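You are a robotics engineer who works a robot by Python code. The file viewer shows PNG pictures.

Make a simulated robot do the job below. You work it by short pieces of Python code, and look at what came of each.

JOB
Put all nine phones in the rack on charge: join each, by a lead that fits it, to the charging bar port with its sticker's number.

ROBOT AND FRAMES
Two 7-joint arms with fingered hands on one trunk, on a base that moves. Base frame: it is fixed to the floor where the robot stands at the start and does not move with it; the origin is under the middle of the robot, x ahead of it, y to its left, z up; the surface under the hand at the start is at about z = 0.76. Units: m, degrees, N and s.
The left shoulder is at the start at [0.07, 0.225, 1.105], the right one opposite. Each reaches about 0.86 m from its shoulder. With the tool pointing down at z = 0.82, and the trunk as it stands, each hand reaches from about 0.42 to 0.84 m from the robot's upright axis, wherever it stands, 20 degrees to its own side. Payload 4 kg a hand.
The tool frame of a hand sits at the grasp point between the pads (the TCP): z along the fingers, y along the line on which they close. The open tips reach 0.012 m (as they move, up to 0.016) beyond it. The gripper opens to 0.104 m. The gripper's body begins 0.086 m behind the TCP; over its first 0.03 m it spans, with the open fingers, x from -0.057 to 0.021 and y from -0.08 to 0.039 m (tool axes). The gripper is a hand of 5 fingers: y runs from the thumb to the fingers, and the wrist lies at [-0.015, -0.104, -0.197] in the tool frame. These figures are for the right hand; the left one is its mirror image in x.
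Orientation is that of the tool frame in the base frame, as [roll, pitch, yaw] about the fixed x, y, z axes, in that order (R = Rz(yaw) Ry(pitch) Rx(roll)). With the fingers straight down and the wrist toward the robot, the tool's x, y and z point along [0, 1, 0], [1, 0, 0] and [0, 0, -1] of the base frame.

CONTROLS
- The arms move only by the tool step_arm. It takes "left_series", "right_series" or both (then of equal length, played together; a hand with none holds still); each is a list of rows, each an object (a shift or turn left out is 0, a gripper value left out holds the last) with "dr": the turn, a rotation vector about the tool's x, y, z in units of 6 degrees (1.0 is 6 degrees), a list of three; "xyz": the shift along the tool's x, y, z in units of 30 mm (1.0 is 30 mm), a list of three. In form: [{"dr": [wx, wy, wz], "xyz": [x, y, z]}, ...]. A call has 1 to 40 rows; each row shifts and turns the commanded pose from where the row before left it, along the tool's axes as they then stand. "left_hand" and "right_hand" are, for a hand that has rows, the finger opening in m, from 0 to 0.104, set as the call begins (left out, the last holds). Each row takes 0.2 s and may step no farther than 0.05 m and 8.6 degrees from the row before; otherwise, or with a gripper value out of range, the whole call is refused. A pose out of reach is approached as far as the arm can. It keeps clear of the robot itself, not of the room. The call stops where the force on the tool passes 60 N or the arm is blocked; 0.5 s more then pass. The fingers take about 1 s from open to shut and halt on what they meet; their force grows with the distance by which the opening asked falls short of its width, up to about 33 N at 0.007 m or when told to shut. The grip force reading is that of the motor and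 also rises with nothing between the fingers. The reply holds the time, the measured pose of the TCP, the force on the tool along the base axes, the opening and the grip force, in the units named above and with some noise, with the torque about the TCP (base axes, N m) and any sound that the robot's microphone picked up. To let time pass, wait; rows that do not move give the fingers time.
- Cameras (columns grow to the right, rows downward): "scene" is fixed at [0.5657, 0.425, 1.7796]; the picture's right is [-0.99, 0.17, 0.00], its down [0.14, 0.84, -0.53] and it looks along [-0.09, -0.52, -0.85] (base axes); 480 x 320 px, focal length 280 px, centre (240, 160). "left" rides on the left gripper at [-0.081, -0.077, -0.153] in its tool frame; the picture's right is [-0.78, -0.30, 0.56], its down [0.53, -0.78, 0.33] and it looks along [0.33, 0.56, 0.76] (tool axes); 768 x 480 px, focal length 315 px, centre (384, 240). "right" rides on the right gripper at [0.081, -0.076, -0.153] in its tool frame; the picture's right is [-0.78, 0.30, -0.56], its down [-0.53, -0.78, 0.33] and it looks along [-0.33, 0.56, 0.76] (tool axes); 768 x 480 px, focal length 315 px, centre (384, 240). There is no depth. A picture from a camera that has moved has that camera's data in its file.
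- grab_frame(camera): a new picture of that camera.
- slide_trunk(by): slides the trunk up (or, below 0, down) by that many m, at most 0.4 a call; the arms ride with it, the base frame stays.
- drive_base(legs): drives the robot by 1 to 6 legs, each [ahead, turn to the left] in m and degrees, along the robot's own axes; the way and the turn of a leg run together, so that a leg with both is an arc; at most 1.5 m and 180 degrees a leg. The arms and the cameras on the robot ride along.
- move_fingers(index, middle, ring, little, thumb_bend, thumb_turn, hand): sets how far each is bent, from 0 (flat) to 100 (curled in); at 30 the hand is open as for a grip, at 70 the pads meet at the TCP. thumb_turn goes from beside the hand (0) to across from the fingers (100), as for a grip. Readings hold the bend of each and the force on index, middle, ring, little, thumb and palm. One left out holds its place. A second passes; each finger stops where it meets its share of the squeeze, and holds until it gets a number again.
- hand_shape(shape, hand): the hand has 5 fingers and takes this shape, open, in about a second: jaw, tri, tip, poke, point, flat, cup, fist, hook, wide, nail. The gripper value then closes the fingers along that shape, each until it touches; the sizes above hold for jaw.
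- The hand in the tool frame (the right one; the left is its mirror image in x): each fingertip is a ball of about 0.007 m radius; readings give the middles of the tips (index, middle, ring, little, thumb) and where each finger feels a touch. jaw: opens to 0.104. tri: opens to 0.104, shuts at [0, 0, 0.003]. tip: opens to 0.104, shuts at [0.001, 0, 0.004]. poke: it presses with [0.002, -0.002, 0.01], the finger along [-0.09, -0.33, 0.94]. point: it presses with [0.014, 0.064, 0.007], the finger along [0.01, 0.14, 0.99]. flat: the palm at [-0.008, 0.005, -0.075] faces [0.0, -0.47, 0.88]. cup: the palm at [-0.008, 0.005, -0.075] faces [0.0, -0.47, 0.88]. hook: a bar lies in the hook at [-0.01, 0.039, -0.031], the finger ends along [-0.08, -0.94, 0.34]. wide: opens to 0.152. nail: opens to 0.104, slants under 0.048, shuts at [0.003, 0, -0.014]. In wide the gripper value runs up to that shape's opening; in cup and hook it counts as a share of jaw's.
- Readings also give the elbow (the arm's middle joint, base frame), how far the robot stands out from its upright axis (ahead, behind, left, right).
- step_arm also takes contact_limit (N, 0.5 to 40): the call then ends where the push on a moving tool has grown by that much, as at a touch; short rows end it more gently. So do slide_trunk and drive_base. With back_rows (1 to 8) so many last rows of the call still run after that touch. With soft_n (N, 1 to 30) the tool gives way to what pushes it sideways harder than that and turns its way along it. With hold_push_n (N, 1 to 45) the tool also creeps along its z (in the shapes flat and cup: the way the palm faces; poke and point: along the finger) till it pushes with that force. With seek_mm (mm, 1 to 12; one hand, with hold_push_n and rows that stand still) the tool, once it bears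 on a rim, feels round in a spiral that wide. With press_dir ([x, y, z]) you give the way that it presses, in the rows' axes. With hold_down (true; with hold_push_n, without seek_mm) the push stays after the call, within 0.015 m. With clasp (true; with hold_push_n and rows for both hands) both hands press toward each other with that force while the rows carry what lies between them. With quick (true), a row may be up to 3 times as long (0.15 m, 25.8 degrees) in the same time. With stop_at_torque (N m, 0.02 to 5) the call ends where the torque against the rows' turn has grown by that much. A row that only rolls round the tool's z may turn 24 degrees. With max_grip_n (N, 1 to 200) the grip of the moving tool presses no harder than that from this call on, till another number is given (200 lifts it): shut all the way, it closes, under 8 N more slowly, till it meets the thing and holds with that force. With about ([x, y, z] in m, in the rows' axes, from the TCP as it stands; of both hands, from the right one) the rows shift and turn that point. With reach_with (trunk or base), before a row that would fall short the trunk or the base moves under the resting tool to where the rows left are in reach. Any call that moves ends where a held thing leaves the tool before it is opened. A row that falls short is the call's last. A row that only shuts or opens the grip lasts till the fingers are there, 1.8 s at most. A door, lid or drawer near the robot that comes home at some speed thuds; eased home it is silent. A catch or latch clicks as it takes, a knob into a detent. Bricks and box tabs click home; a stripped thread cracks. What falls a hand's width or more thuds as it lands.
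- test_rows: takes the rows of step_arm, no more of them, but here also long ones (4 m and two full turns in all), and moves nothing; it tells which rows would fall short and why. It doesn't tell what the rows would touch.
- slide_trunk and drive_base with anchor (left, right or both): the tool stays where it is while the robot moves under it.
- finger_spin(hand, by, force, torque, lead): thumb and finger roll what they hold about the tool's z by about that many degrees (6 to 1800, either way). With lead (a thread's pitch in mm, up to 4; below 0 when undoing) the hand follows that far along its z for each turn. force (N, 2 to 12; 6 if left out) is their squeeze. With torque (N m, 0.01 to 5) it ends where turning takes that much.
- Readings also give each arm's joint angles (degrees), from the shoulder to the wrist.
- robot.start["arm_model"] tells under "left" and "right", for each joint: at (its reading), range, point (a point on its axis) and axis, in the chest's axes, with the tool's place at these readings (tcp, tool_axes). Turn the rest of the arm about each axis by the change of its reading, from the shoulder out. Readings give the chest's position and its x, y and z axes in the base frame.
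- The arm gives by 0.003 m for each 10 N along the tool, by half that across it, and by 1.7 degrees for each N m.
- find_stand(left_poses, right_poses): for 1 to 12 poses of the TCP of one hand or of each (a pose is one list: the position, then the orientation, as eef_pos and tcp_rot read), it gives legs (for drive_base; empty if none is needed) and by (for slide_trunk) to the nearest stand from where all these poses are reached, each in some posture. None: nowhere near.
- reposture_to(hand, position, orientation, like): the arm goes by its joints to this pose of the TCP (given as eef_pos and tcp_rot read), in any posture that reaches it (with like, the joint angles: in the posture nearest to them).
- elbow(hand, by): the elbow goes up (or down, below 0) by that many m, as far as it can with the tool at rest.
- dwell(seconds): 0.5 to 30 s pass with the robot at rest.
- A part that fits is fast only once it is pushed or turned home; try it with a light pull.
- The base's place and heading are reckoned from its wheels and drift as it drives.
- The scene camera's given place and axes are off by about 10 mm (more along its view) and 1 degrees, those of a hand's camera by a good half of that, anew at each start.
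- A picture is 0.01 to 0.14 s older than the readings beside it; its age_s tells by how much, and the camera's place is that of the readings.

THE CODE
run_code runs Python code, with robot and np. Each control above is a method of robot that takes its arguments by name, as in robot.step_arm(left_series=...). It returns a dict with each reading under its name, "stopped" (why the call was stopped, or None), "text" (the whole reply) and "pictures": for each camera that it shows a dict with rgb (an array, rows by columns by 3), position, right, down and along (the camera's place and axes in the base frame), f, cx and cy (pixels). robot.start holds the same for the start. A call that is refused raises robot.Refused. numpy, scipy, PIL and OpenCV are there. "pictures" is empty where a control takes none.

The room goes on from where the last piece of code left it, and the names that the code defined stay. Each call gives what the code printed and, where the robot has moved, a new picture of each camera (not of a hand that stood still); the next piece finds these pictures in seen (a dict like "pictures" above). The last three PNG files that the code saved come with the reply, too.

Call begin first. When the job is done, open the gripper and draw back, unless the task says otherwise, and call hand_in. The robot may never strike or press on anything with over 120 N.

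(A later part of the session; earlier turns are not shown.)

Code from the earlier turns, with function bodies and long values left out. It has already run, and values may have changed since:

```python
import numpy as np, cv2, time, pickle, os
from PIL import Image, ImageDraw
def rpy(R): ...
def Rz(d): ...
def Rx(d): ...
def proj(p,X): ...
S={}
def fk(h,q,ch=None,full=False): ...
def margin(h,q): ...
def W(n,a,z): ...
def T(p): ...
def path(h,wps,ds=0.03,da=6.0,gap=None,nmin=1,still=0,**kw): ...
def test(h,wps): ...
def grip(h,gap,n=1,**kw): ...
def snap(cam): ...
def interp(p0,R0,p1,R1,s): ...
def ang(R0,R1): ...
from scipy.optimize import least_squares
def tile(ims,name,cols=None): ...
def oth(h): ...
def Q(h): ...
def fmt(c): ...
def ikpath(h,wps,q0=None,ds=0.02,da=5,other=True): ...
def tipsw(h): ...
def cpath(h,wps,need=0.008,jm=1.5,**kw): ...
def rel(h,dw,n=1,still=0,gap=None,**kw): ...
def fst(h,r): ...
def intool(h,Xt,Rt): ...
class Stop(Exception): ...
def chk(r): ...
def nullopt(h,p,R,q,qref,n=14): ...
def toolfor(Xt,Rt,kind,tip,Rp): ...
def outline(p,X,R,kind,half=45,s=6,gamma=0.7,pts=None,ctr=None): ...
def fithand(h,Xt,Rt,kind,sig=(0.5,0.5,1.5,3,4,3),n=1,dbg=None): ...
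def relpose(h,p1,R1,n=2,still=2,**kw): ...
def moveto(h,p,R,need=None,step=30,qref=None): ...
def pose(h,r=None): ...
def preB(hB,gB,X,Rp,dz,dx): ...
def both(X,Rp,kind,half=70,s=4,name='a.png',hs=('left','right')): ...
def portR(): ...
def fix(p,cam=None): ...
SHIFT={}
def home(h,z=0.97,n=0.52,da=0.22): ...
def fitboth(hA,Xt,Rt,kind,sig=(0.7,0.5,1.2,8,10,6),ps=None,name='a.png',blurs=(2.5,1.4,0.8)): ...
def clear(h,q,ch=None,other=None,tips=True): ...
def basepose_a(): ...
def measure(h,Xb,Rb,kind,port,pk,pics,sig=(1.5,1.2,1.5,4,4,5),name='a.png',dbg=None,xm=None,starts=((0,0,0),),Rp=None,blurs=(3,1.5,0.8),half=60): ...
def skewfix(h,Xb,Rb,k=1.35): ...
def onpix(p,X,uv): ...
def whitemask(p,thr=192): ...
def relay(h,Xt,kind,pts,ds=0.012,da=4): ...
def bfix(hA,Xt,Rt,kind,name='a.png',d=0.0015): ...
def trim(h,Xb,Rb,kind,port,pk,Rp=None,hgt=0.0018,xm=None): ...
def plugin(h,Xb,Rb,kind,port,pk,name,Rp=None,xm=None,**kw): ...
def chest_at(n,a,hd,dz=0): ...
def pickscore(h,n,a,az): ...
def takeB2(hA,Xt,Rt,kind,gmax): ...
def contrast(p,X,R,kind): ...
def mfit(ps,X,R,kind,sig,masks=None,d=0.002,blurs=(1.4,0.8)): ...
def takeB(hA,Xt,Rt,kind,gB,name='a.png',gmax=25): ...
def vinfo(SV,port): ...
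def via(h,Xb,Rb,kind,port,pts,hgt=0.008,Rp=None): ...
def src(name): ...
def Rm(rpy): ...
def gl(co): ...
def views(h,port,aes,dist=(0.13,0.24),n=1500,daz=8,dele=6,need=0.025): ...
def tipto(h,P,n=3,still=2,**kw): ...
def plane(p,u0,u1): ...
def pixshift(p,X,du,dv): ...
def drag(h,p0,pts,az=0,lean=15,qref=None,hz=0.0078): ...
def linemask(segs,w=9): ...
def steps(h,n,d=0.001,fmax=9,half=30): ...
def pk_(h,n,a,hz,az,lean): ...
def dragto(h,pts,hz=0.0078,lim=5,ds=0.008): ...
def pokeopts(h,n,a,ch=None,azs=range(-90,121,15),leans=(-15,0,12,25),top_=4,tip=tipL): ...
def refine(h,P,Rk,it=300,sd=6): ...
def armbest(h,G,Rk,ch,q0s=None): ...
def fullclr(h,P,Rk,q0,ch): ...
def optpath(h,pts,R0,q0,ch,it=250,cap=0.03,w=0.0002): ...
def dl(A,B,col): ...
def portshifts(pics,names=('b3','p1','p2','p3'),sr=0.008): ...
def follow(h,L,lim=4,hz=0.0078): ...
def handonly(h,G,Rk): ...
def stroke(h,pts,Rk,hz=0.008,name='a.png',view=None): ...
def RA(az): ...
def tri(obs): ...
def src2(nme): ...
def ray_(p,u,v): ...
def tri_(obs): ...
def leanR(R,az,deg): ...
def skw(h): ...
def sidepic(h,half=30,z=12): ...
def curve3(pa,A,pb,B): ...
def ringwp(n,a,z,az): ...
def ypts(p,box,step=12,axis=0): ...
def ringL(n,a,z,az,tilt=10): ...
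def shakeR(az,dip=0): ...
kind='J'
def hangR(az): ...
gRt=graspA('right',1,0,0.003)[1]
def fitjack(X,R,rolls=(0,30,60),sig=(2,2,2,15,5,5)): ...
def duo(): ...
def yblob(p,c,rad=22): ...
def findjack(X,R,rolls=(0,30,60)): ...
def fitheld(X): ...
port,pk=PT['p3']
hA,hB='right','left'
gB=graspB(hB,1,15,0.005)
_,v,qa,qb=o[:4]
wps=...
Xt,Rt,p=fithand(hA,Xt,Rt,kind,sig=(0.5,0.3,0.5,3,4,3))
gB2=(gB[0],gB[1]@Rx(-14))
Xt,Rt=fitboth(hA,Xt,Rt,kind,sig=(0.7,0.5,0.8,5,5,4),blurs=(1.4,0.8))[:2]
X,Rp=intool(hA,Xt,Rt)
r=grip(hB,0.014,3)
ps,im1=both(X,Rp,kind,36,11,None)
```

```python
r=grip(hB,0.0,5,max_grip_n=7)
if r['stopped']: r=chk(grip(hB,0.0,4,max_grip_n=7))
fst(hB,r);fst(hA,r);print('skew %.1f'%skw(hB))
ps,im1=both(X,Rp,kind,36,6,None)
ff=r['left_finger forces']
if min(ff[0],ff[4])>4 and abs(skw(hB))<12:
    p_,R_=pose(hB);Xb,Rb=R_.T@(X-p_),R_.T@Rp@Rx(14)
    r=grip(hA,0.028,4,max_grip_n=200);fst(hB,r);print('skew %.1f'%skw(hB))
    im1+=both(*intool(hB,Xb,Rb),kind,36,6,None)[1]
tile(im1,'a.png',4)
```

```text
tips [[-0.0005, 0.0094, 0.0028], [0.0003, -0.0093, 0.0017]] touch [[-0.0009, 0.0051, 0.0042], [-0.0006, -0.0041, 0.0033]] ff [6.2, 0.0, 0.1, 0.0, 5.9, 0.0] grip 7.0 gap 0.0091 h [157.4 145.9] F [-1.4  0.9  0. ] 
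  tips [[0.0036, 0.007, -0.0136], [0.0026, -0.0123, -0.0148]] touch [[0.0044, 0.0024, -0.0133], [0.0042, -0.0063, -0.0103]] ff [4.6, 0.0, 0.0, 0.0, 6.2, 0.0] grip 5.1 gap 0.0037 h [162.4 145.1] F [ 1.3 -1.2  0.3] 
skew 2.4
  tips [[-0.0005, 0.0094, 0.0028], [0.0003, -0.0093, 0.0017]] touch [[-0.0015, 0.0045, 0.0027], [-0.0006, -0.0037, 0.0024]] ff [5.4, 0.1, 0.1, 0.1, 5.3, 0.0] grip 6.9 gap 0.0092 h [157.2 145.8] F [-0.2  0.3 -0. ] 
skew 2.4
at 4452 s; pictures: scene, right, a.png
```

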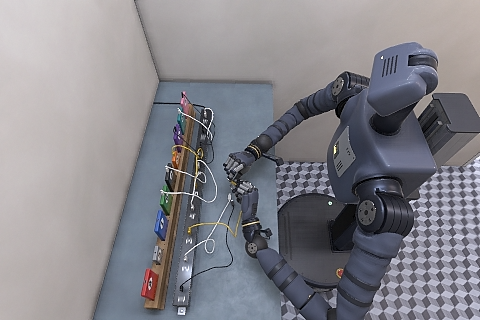

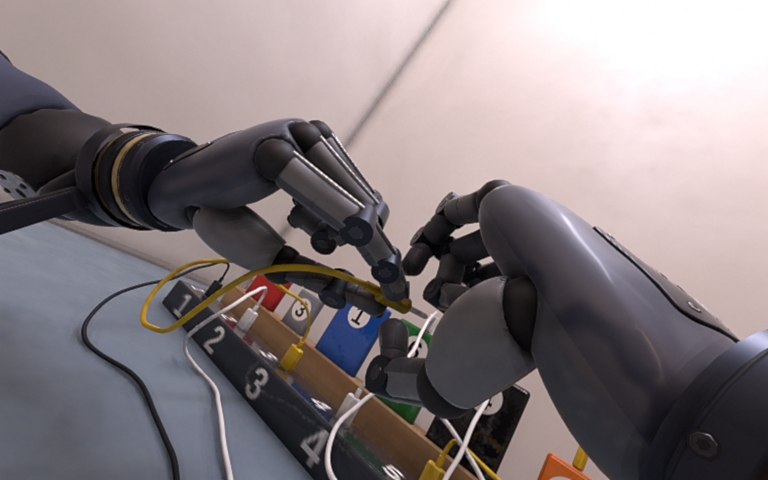

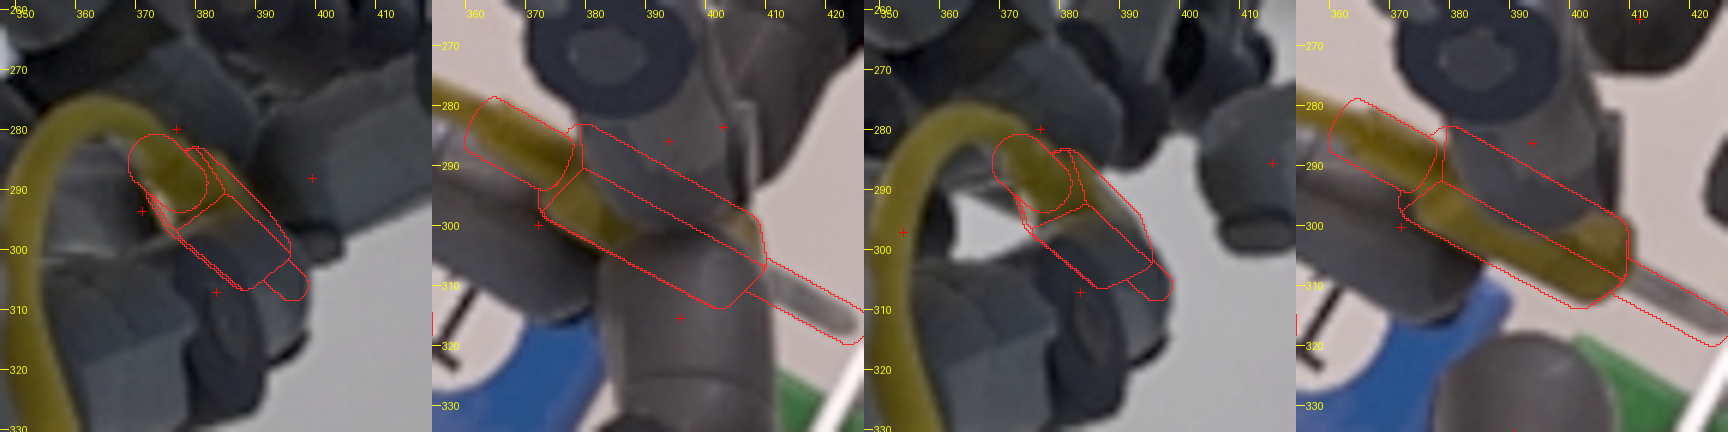

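```python
RpA=Rp@Rx(30)
chk(rel(hA,RpA[:,0]*0.025+RpA[:,2]*0.012,3,0));r=chk(rel(hA,RpA[:,0]*0.01+RpA[:,2]*0.05,3,1));fst(hB,r)
home(hA,1.04,da=0.16);fst(hB,S)
Xb,Rb=skewfix(hB,Xb,Rb,k=0.8);Xb[2]-=0.0008
RP=Rz(-30)@portR()
pi,Ri=toolfor(Xb,Rb,kind,port+[0,0,0.006],RP);p0_,R0_=pose(hB)
wps=[(W(0.52,0.14,0.96),interp(p0_,R0_,pi,Ri,0.3)[1]),(W(0.60,0.26,1.0),interp(p0_,R0_,pi,Ri,0.8)[1]),(pi+W(-0.04,0,0.07),Ri),(pi+[0,0,0.03],Ri),(pi,Ri)]
qs,m=ikpath(hB,wps);print(fmt(m),[q.round() for q in qs]);print(test(hB,wps)[:80])
```

```text
tips [[-0.0003, 0.011, 0.0031], [0.0003, -0.0093, 0.0017]] touch [[-0.0007, 0.0047, 0.0032], [0.0007, -0.0025, 0.0029]] ff [5.1, 0.0, 0.0, 0.1, 5.1, 0.0] grip 7.0 gap 0.0087 h [158.4 145.8] F [-0.2 -0.   0.1] 
  tips [[-0.0006, 0.0101, 0.0037], [0.0003, -0.0093, 0.0017]] touch [[-0.0007, 0.0045, 0.003], [0.0, -0.0028, 0.0033]] ff [5.0, 0.0, 0.1, 0.1, 5.0, 0.1] grip 7.1 gap 0.0074 h [157.3 145.6] F [-0.  -0.3 -0.1] 
  skew 2.7
{'table': 0.048, 'bar': 0.145, 'rack': 0.113, 'phones': 0.036, 'wall': 0.041, 'body': 0.151, 'other': 0.217, 'jm': 2.801} [array([ 36.,  66., -53., 129.,   5.,   1.,  35.]), array([ 130.,   63., -132.,  108.,  117.,  -26.,   -7.]), array([ 115.,   45., -124.,   67.,  138.,  -52.,  -18.]), array([ 106.,   38., -120.,   53.,  142.,  -53.,  -25.]), array([ 103.,   38., -120.,   53.,  142.,  -50.,  -27.])]
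every row is in reach
left fingertips at the last pose, as now bent (base frame)
at 4459 s; pictures: scene, right
```

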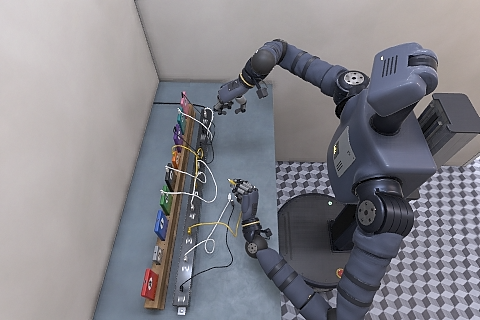

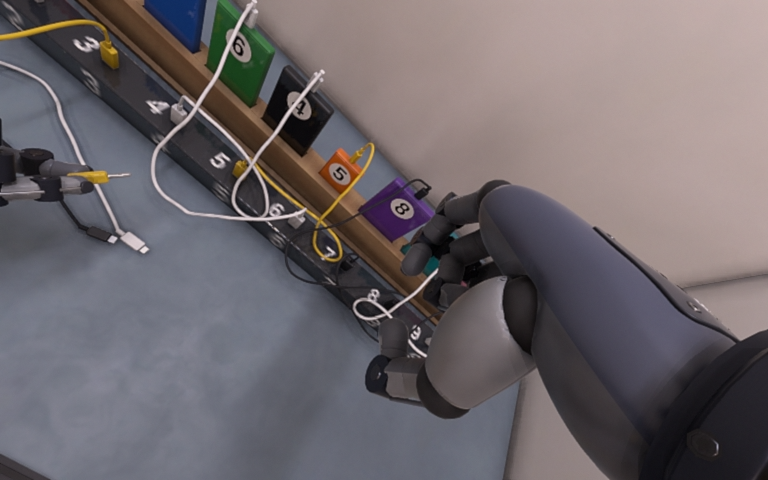

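```python
def jointpath(h,qs,n=14):
    q0=Q(h);wps=[];m={};tr=[]
    for q1 in qs:
        for s in np.linspace(0,1,n+1)[1:]:
            q=q0+(q1-q0)*s;wps.append(fk(h,q));tr.append(T(wps[-1][0]).round(2).tolist())
            for k,v in clear(h,q,other=Q(oth(h)),tips=False).items(): m[k]=min(m.get(k,9),v)
        q0=q1
    return wps,m,tr
ppre=pi+W(-0.12,-0.03,0.09)
q1=nullopt(hB,ppre,Ri,np.array([60,40,-38,80,70,-78,-10.]),np.array([60,40,-38,80,70,-78,-10.]))[0];print(q1.round())
wpsj,m,tr=jointpath(hB,[q1]);print(fmt(m));print(tr)
pe,Re_=fk(hB,Q(hB));print(T(pe-pose(hB)[0])*1e3,ang(Re_,pose(hB)[1]))
qs,m=ikpath(hB,wpsj);print(fmt(m),qs[-1].round(),test(hB,wpsj)[:60])
```

```text
[ 63.  46. -31.  91.  80. -89.   9.]
{'table': 0.051, 'bar': 0.103, 'rack': 0.102, 'phones': 0.06, 'wall': 0.115, 'body': 0.204, 'other': 0.22}
[[0.55, 0.11, 0.92], [0.6, 0.13, 0.93], [0.64, 0.16, 0.94], [0.67, 0.19, 0.94], [0.69, 0.21, 0.94], [0.71, 0.24, 0.94], [0.72, 0.26, 0.94], [0.72, 0.27, 0.95], [0.72, 0.28, 0.95], [0.71, 0.29, 0.95], [0.69, 0.29, 0.96], [0.67, 0.29, 0.97], [0.65, 0.29, 0.99], [0.62, 0.29, 1.01]]
[-0.1751 -0.0049  0.5127] 0.17638672152624152
{'table': 0.037, 'bar': 0.103, 'rack': 0.101, 'phones': 0.06, 'wall': 0.084, 'body': 0.189, 'other': 0.218, 'jm': 31.272} [ 81.  57. -61.  91.  95. -73.  10.] every row is in reach
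left fingertips at the last pose, as n
at 4459 s; pictures: scene
```

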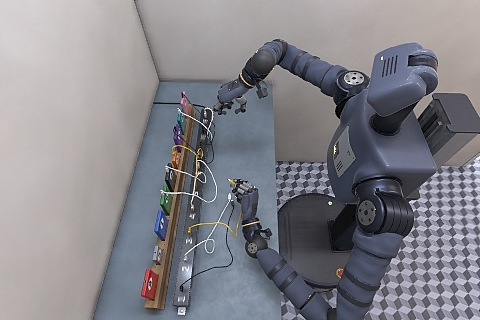

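```python
def wristpath(h,q1,pts,n=20):
    q0=Q(h);P=np.array([fk(h,q0)[0]]+list(pts)+[fk(h,q1)[0]]);sP=np.linspace(0,1,len(P));wps=[];m={};qs=[];q=q0.copy()
    for s in np.linspace(0,1,n+1)[1:]:
        ql=q0+(q1-q0)*s;tg=np.array([np.interp(s,sP,P[:,k]) for k in range(3)])
        f=lambda x:np.r_[(fk(h,np.r_[x,ql[4:]])[0]-tg)*1e3,(x-ql[:4])*0.05]
        x=least_squares(f,q[:4]).x;q=np.r_[x,ql[4:]];qs.append(q);wps.append(fk(h,q))
        for k,v in clear(h,q,other=Q(oth(h)),tips=False).items(): m[k]=min(m.get(k,9),v)
        m['jm']=min(m.get('jm',999),margin(h,q).min())
    return wps,m,qs
wpsj,m,qsj=wristpath(hB,q1,[W(0.57,0.13,0.95),W(0.60,0.20,0.98)]);print(fmt(m));print(np.array(qsj)[::3].round())
qs,m=ikpath(hB,wpsj);print(fmt(m),qs[-1].round(),test(hB,wpsj)[:60])
```

```text
{'table': 0.045, 'bar': 0.148, 'rack': 0.185, 'phones': 0.144, 'wall': 0.088, 'body': 0.17, 'other': 0.213, 'jm': 17.216}
[[ 19.  50. -45. 115.  -5.  26.   9.]
 [ 22.  52. -44. 121.   8.   8.   9.]
 [ 28.  53. -43. 124.  22. -10.   9.]
 [ 34.  55. -40. 127.  35. -29.   9.]
 [ 43.  54. -37. 124.  48. -47.   9.]
 [ 51.  52. -34. 117.  62. -65.   9.]
 [ 60.  48. -31. 100.  75. -83.   9.]]
{'table': 0.038, 'bar': 0.148, 'rack': 0.185, 'phones': 0.144, 'wall': 0.065, 'body': 0.17, 'other': 0.213, 'jm': 17.216} [ 80.  57. -61.  91.  95. -73.  10.] every row is in reach
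left fingertips at the last pose, as n
at 4459 s; pictures: scene
```

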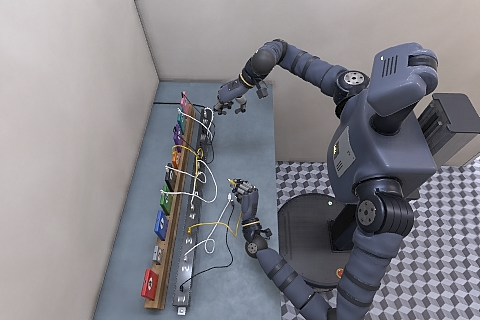

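```python
r=chk(path(hB,wpsj[:10],ds=0.015,da=4,still=1));print(Q(hB).round(),round(clear(hB,Q(hB))['wall'],3));fst(hB,r)
r=chk(path(hB,wpsj[10:],ds=0.015,da=4,still=1));print(Q(hB).round(),round(clear(hB,Q(hB))['wall'],3));fst(hB,r)
if min(r['left_finger forces'][0],r['left_finger forces'][4])<1: raise Stop('lost')
wps=[(pi+W(-0.04,0,0.07),Ri),(pi+[0,0,0.035],Ri),(pi+[0,0,0.004],Ri)]
qs,m=ikpath(hB,wps);print(fmt(m),qs[-1].round())
r=chk(cpath(hB,wps,ds=0.012,da=4,still=2));fst(hB,r);print(Q(hB).round(),'skew %.1f'%skw(hB))
```

```text
[ 47.  61. -56. 127.  22. -24.  28.] 0.07
  tips [[-0.0006, 0.0101, 0.0037], [-0.0013, -0.0089, 0.0023]] touch [[-0.0005, 0.0046, 0.0031], [0.0005, -0.0034, 0.0027]] ff [5.0, 0.1, 0.0, 0.0, 5.1, 0.0] grip 7.3 gap 0.0073 h [209.1 197.4] F [ 0.1  0.3 -1. ] 
[ 80.  57. -60.  92.  94. -73.  10.] 0.084
  tips [[-0.0005, 0.0091, 0.0031], [-0.0002, -0.0095, 0.0025]] touch [[-0.0009, 0.0046, 0.0028], [0.0007, -0.0045, 0.0018]] ff [5.2, 0.0, 0.1, 0.0, 5.1, 0.0] grip 7.2 gap 0.0086 h [246.7 247.3] F [0.6 0.  0.9] 
{'table': 0.187, 'bar': 0.149, 'rack': 0.117, 'phones': 0.039, 'wall': 0.091, 'body': 0.287, 'other': 0.316, 'jm': 41.346} [ 78.  39. -62.  53.  94. -69. -16.]
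  tips [[-0.0005, 0.0091, 0.0031], [-0.0002, -0.0095, 0.0025]] touch [[-0.0017, 0.0037, 0.0027], [-0.0003, -0.0043, 0.002]] ff [5.2, 0.0, 0.1, 0.0, 5.2, 0.0] grip 6.6 gap 0.0085 h [159.8 160.4] F [ 0.2  0.2 -0.5] 
[ 78.  39. -64.  53.  96. -68. -16.] skew 0.9
at 4472 s; pictures: scene, left
```

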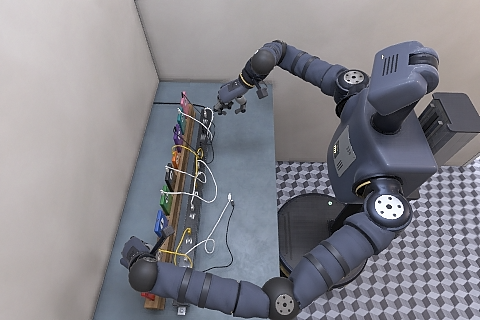

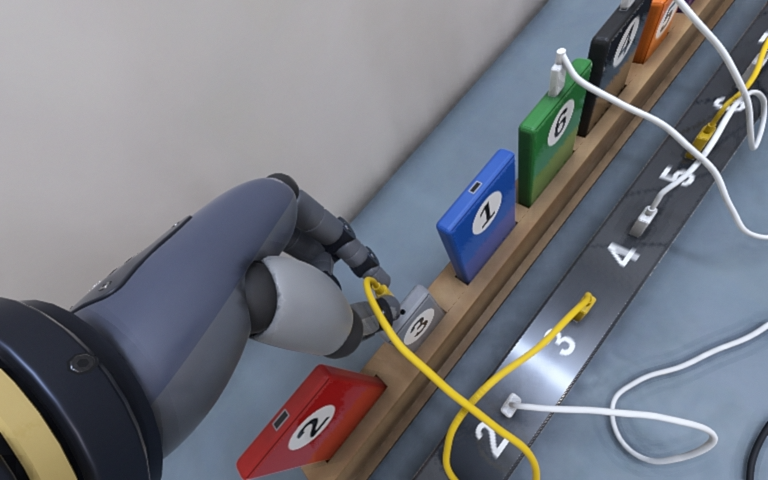

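```python
SV=views(hB,port,[(160,26),(118,26)],daz=10,dist=(0.13,0.28));fst(hB,S)
X,R=intool(hB,Xb,Rb)
tile([outline(fix(q),X,R,kind,45,9,ctr=proj(fix(q),port+[0,0,0.014]),pts=[port]) for q in SV],'a.png');Image.fromarray(SV[0]['rgb']).save('b.png')
```

```text
view -162 0.26 28.0 [ 72.   0. -84.  80. -32. -55.  80.]
  view -125 0.236 22.0 [ 101.   -1. -120.   82.  -94.  -15.   46.]
  tips [[-0.0005, 0.0091, 0.0031], [-0.0002, -0.0095, 0.0025]] touch [[-0.0009, 0.004, 0.0031], [0.0002, -0.0045, 0.0026]] ff [5.2, 0.0, 0.0, 0.0, 5.1, 0.1] grip 7.0 gap 0.0085 h [160.2 160.9] F [ 0.3 -0.2 -0.3]
at 4487 s; pictures: scene, right, a.png, b.png
```

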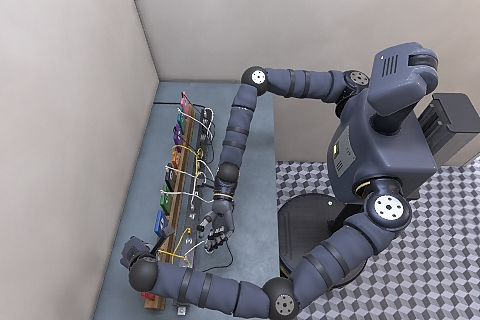

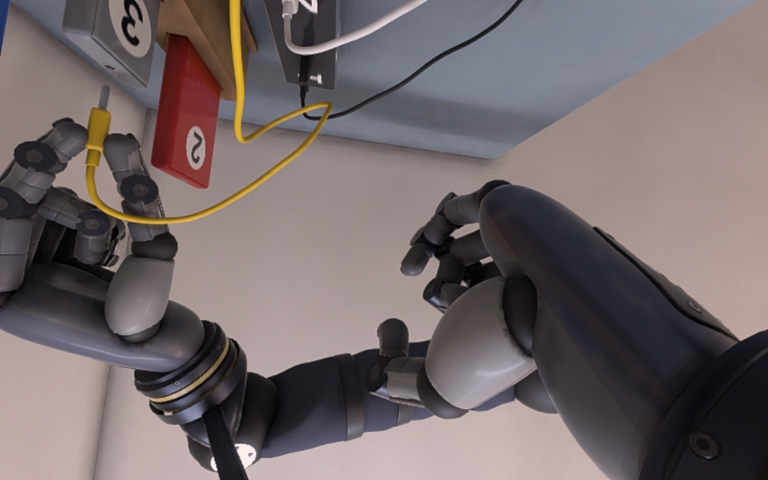

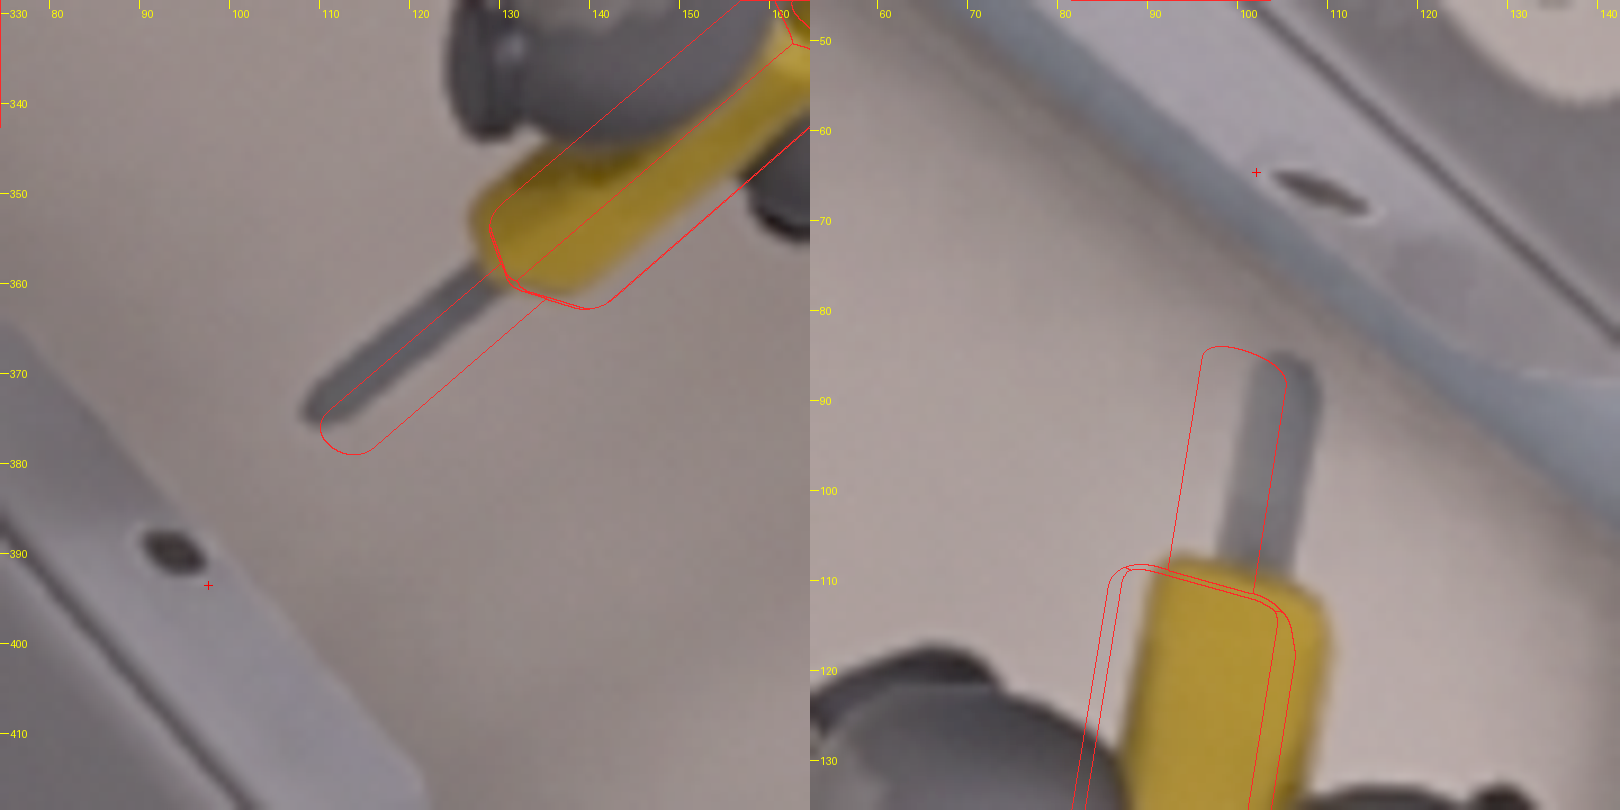

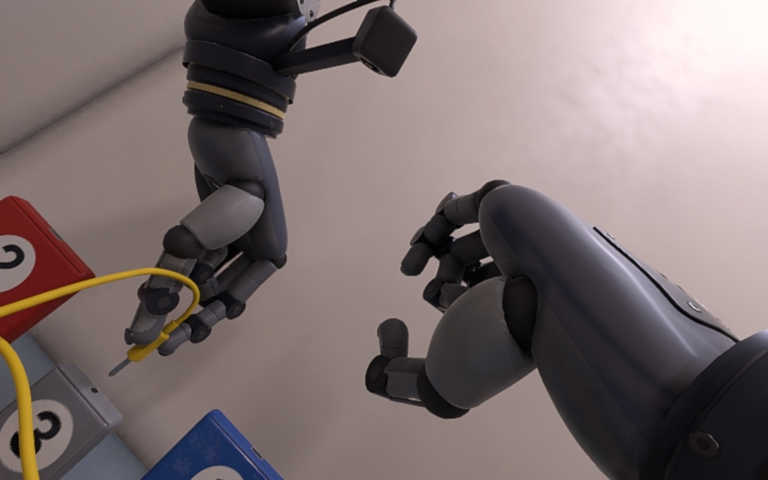

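```python
for nm in ['measure','trim','steps','release','plugged','plugin','views']:
    try:
        src2(nm)
    except Exception as e:
        print(nm,'ERR',e)
```

```text
at 4487 s; pictures: none, as the robot has not moved
```

```python
for nm in ['measure','trim','steps','release','plugged','plugin','views']:
    try:
        r=src2(nm)
        print(r if r else src(nm)[1])
    except Exception as e:
        print(nm,'ERR',e)
```

```text
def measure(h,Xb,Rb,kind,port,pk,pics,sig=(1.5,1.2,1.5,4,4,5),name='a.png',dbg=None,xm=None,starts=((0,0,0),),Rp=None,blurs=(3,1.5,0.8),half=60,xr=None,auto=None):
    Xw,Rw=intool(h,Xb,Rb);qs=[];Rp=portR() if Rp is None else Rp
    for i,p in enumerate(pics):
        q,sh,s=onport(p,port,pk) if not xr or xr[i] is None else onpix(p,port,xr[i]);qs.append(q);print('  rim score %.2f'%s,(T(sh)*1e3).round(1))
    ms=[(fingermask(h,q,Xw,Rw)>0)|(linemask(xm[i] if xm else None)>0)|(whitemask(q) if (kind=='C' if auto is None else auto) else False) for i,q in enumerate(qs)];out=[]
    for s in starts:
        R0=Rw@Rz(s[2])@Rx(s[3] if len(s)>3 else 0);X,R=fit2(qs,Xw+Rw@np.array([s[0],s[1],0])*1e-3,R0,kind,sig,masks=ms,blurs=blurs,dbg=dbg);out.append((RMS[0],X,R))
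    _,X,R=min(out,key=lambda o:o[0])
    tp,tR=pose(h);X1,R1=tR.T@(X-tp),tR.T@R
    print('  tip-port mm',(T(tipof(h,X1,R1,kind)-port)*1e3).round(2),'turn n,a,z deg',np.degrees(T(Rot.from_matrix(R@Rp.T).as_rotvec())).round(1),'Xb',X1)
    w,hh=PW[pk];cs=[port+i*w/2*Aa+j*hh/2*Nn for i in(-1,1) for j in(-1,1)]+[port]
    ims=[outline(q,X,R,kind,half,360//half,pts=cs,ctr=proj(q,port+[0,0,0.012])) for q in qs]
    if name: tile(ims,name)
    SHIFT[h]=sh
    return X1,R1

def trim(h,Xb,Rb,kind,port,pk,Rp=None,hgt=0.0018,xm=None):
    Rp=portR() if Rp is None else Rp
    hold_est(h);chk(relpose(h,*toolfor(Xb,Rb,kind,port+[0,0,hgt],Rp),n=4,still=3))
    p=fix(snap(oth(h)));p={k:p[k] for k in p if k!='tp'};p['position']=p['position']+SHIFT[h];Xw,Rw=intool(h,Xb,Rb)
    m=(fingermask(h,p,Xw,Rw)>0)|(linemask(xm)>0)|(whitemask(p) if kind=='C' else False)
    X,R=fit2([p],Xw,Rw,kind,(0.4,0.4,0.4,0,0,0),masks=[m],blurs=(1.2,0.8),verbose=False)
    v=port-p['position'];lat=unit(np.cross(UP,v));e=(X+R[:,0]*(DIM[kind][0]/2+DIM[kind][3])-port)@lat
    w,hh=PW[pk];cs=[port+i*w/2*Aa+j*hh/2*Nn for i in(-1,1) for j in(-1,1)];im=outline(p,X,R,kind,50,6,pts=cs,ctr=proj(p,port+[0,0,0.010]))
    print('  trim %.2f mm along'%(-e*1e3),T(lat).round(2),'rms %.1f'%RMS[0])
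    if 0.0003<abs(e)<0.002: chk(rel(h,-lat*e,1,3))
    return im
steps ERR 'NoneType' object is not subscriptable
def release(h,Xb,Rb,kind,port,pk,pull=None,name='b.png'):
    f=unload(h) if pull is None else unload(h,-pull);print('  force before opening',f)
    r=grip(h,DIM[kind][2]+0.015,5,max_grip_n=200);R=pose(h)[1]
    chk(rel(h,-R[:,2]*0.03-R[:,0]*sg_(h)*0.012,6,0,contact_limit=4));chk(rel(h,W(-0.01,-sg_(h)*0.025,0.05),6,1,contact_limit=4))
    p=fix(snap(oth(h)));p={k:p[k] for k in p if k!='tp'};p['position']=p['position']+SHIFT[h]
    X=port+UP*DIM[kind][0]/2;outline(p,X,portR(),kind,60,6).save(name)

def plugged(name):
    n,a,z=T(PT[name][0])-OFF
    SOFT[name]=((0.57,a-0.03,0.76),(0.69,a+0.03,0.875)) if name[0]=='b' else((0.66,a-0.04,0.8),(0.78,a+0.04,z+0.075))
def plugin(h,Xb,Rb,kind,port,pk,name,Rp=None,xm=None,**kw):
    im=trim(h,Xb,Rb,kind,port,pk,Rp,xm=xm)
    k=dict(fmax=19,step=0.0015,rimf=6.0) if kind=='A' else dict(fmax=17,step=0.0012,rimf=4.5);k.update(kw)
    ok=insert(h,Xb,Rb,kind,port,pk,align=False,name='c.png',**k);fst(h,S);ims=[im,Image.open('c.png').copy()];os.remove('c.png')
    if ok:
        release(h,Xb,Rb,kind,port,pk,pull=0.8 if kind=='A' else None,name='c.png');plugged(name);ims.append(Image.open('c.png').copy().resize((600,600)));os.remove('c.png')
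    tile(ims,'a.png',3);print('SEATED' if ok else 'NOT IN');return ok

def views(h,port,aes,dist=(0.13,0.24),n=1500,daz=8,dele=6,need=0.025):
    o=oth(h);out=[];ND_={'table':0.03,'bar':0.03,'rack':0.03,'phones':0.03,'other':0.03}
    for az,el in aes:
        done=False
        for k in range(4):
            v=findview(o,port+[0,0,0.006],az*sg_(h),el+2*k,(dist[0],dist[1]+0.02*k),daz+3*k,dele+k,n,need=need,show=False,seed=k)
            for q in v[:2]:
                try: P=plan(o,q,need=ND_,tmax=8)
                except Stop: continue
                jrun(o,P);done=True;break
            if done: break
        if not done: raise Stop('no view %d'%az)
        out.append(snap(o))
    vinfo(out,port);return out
at 4487 s; pictures: none, as the robot has not moved
```

```python
import inspect
print([k for k in ['steps','insert','sidepic','unload','fst','hold_est'] if k in globals()])
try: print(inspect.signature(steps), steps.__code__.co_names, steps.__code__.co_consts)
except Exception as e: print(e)
print(src2('insert'))
Xb0,Rb0=Xb.copy(),Rb.copy()
Xb,Rb=measure(hB,Xb,Rb,kind,port,pk,SV,sig=(1.2,1.2,1.2,8,4,5),blurs=(1.8,0.8),half=45,Rp=RP,xr=[(93.8,390.0),(109.3,67.0)])
```

```text
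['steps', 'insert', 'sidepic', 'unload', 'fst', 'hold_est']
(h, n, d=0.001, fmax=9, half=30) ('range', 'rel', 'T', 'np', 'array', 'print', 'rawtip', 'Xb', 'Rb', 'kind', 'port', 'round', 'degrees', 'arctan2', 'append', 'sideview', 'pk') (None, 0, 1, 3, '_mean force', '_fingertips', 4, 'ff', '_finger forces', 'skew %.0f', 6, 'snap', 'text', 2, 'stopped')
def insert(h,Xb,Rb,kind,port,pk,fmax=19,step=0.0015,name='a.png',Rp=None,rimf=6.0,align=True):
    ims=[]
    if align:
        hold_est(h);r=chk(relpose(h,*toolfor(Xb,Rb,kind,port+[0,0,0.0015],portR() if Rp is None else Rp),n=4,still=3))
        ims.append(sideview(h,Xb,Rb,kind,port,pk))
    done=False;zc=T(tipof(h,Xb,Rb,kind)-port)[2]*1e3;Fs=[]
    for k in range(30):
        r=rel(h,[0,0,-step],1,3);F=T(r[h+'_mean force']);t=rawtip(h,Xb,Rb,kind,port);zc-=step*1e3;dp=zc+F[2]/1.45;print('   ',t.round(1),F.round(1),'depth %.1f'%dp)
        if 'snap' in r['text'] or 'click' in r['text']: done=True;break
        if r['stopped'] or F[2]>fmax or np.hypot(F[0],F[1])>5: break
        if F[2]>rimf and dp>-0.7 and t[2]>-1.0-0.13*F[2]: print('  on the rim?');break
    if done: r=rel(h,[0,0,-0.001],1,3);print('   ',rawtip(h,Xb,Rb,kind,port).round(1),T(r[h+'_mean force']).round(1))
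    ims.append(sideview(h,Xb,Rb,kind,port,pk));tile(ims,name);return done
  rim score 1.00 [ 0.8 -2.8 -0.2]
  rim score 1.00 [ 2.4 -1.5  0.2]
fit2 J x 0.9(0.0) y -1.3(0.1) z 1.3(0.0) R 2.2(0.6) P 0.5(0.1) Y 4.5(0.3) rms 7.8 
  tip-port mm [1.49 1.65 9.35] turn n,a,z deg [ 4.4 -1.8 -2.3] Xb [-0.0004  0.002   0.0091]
at 4487 s; pictures: a.png
```

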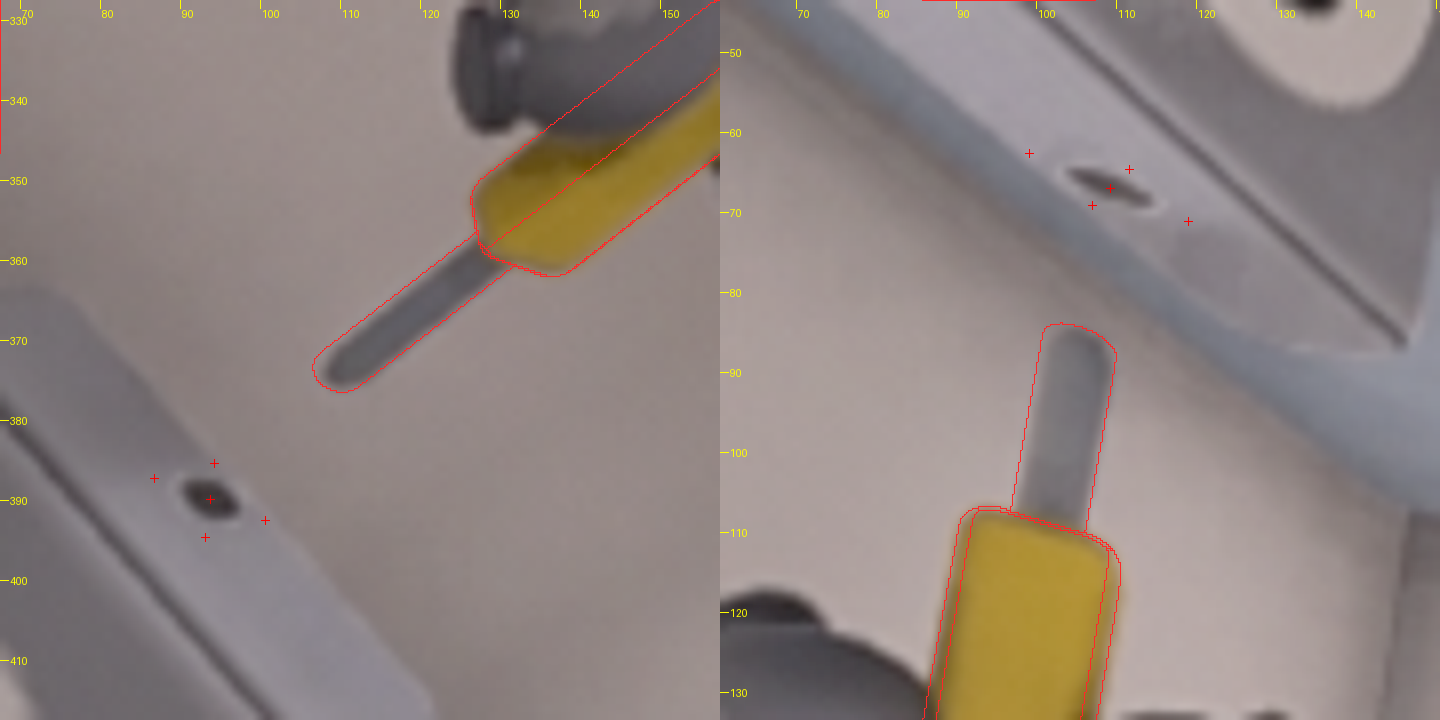

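```python
im=trim(hB,Xb,Rb,kind,port,pk,RP);im.save('a.png');print(skw(hB));fst(hB,S)
```

```text
trim 1.00 mm along [-0.82  0.57  0.  ] rms 6.7
0.9240453527727064
  tips [[-0.0005, 0.0091, 0.0031], [-0.0002, -0.0095, 0.0025]] touch [[-0.0007, 0.0042, 0.0033], [-0.0002, -0.0038, 0.0023]] ff [5.2, 0.1, 0.1, 0.0, 5.2, 0.0] grip 6.9 gap 0.0085 h [152.6 153. ] F [ 0.1  0.2 -0.1]
at 4490 s; pictures: scene, left, a.png
```

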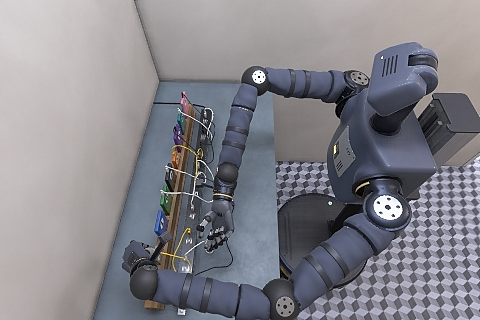

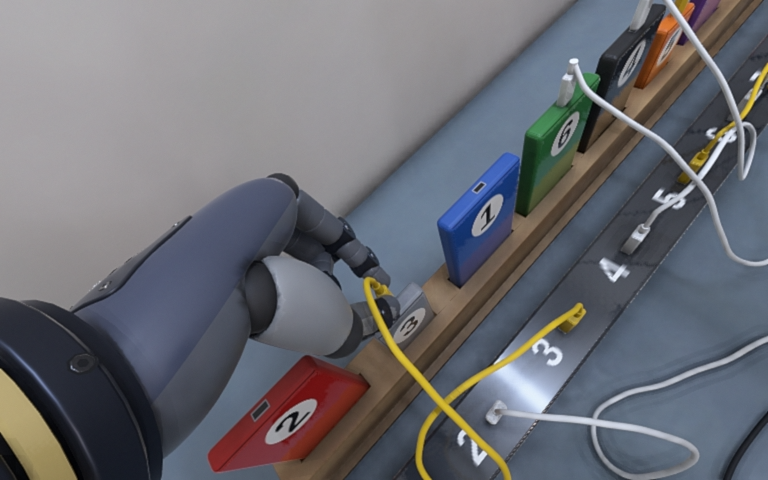

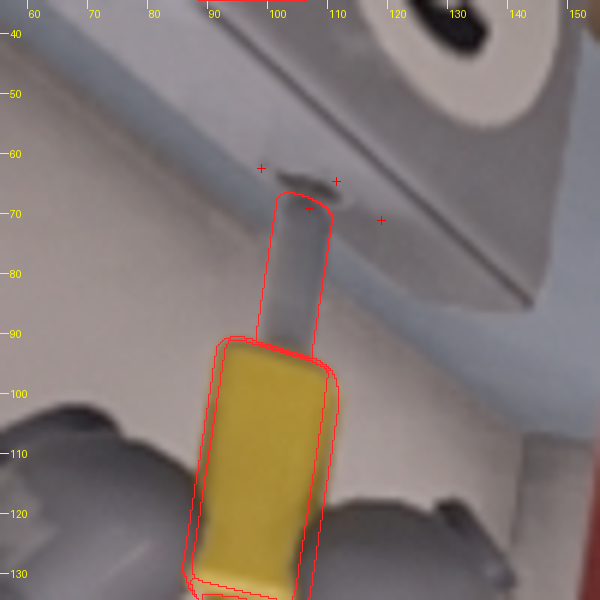

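```python
p=fix(snap('right'));im=Image.fromarray(p['rgb']).crop((80,45,135,110)).resize((825,975),Image.BICUBIC);im.save('a.png')
print(proj({**p,'position':p['position']+SHIFT[hB]},port), T(p['position']),T(SV[1]['position']))
```

```text
[109.3  67. ] [0.6128 0.1446 0.9677] [0.6097 0.1414 0.9692]
at 4490 s; pictures: a.png
```

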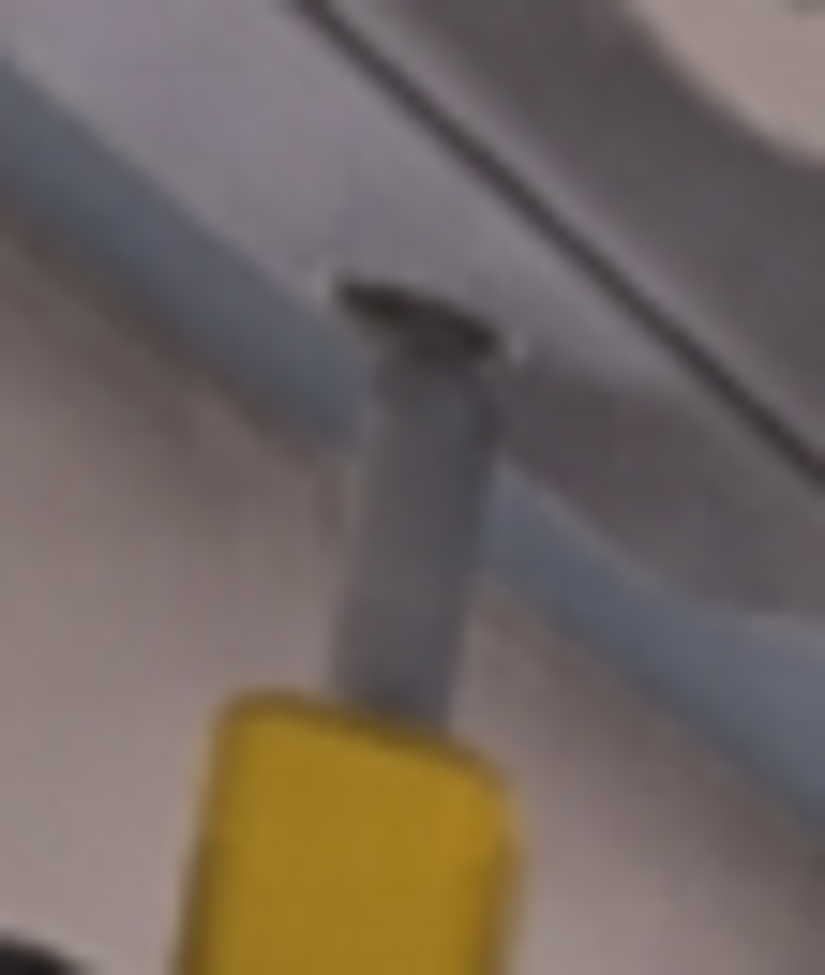

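```python
chk(rel(hB,W(0.82,-0.57,0)*0.00075,1,3))
def closeup(box=(80,45,135,110),s=9):
    p=fix(snap('right'));return Image.fromarray(p['rgb']).crop(box).resize(((box[2]-box[0])*s,(box[3]-box[1])*s),Image.BICUBIC)
ims=[closeup()]
r_=steps(hB,5,0.001,3.0)
ims.append(closeup());tile(ims,'a.png')
```

```text
[0.4 0.7 1.3] [-0.   0.1  0.1] ff [5.2 5.2] skew 1
[0.4 0.7 1.4] [-0.3  0.1 -0.1] ff [5.1 5.1] skew 1
[-1.   0.  -0.5] [-0.1 -0.1 -0.4] ff [5.2 5.2] skew 1
[-1.4 -0.3 -1.5] [ 0.1  0.3 -0.4] ff [5.3 5.2] skew 1
[-0.7 -0.3 -2.3] [-0.2 -0.   0.5] ff [5.4 5.2] skew 1
at 4495 s; pictures: scene, left, a.png
```

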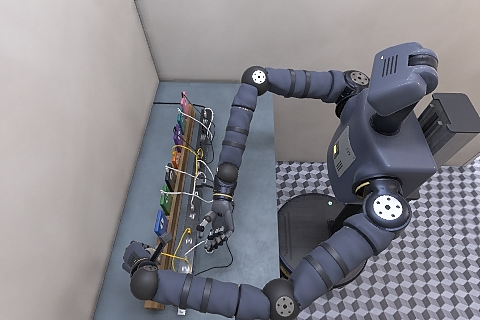

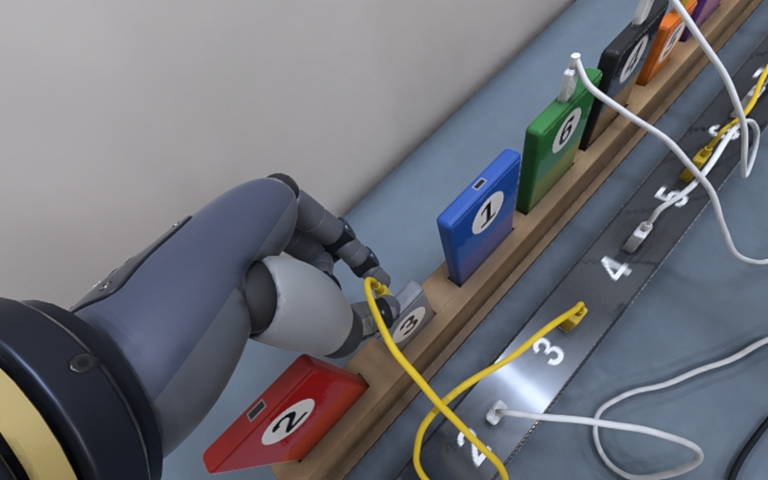

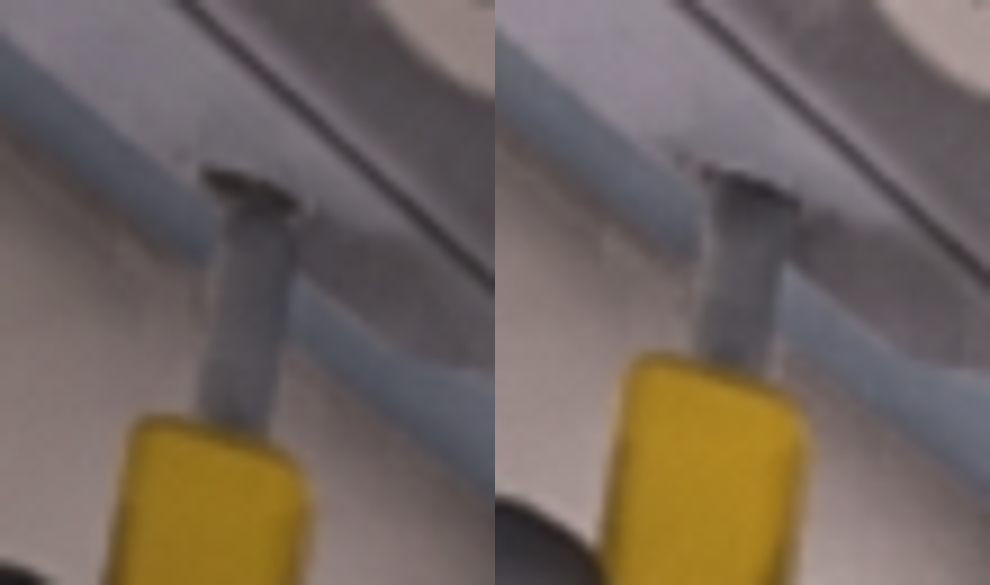

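```python
r_=steps(hB,4,0.001,3.0)
closeup().save('a.png')
```

```text
[-1.  -2.4 -3.1] [ 0.1 -0.3  1.3] ff [5.4 5.5] skew 1
[-0.9  0.3 -4.2] [0.2 0.1 1.5] ff [5.5 5.5] skew 1
[-0.8  0.5 -4.6] [0.4 0.  2.7] ff [5.6 5.6] skew 1
[-1.3 -1.1 -5.8] [ 0.1 -0.1  3.3] ff [5.7 5.7] skew -3
at 4499 s; pictures: scene, a.png
```

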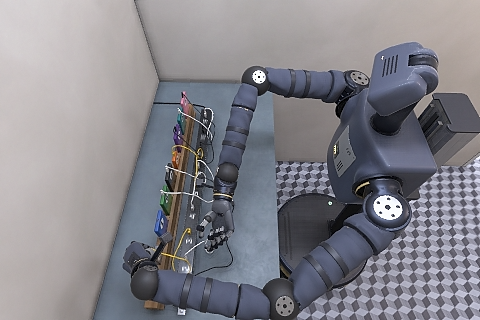

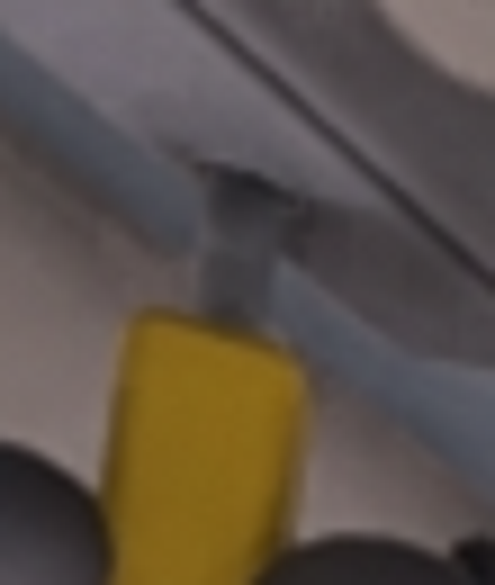

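```python
r=grip(hB,0.0,4,max_grip_n=13);print(skw(hB));fst(hB,S)
r_=steps(hB,8,0.0012,13.0)
closeup().save('a.png')
```

```text
10.101876438970507
  tips [[-0.0031, 0.0096, 0.0044], [0.0, -0.0078, 0.0021]] touch [[-0.0016, 0.0046, 0.0035], [-0.0004, -0.0039, 0.003]] ff [11.0, 0.0, 0.1, 0.0, 11.1, 0.0] grip 12.6 gap 0.0061 h [144. 145.] F [0.  0.4 2.6] 
[-0.1 -0.3 -7. ] [0.3 0.3 2.4] ff [10.9 11. ] skew 10
[-0.9 -1.2 -7.9] [-0.6  0.1  2.8] ff [10.9 11. ] skew 10
[-0.7 -0.5 -8.8] [-0.1  0.2  3.9] ff [11.1 11.3] skew 10
[-1.9  0.3 -8.6] [0.2 0.3 4.4] ff [11.3 11.4] skew 10
[-2.   0.1 -9. ] [0.1 0.2 5.3] ff [11.3 11.5] skew 10
[ -1.5  -0.9 -10.6] [0.5 0.5 6.9] ff [11.6 11.6] skew 10
[ -2.5  -1.6 -11.6] [-0.3  0.6  7.7] ff [11.6 11.9] skew 10
[ -2.5  -1.7 -11.8] [0.1 0.4 7.9] ff [11.6 11.9] skew 10
at 4507 s; pictures: scene, left, a.png
```

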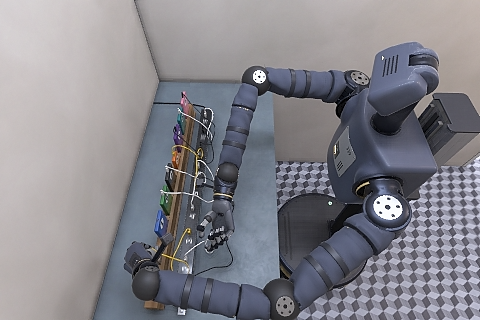

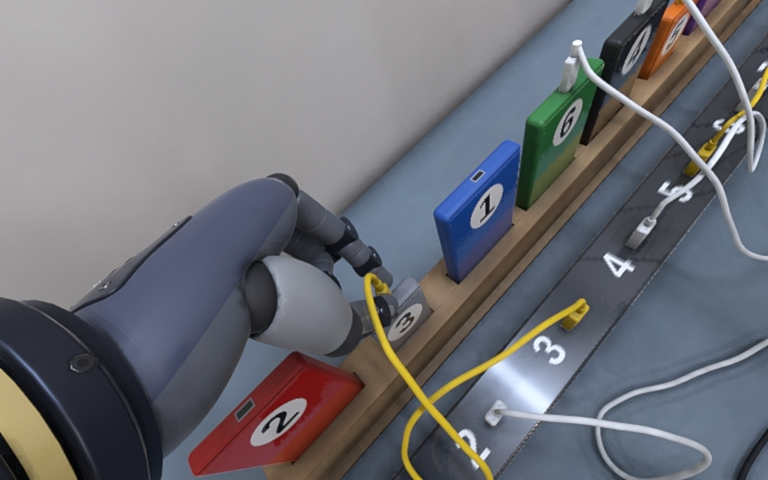

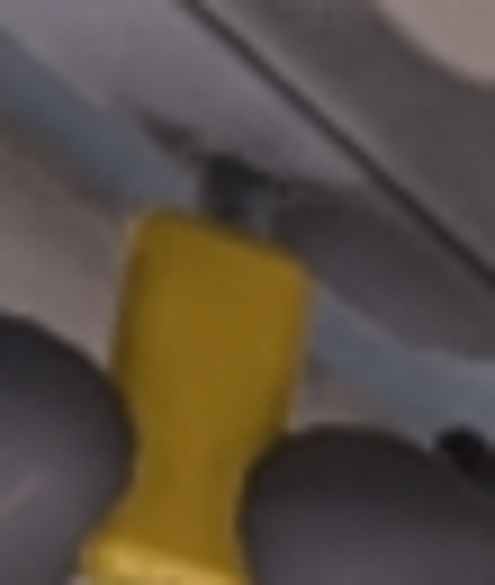

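```python
r_=steps(hB,5,0.0012,14.0)
closeup().save('a.png');print(r_ if isinstance(r_,(bool,str)) else type(r_))
```

```text
[ -1.2  -0.  -11.7] [0.  0.1 9. ] ff [11.7 12.1] skew 10
  > heard: snap
[ -1.3  -0.8 -14.7] [-0.4  0.6  7.1] ff [11.5 12.1] skew 10
<class 'tuple'>
at 4509 s; pictures: scene, left, a.png
```

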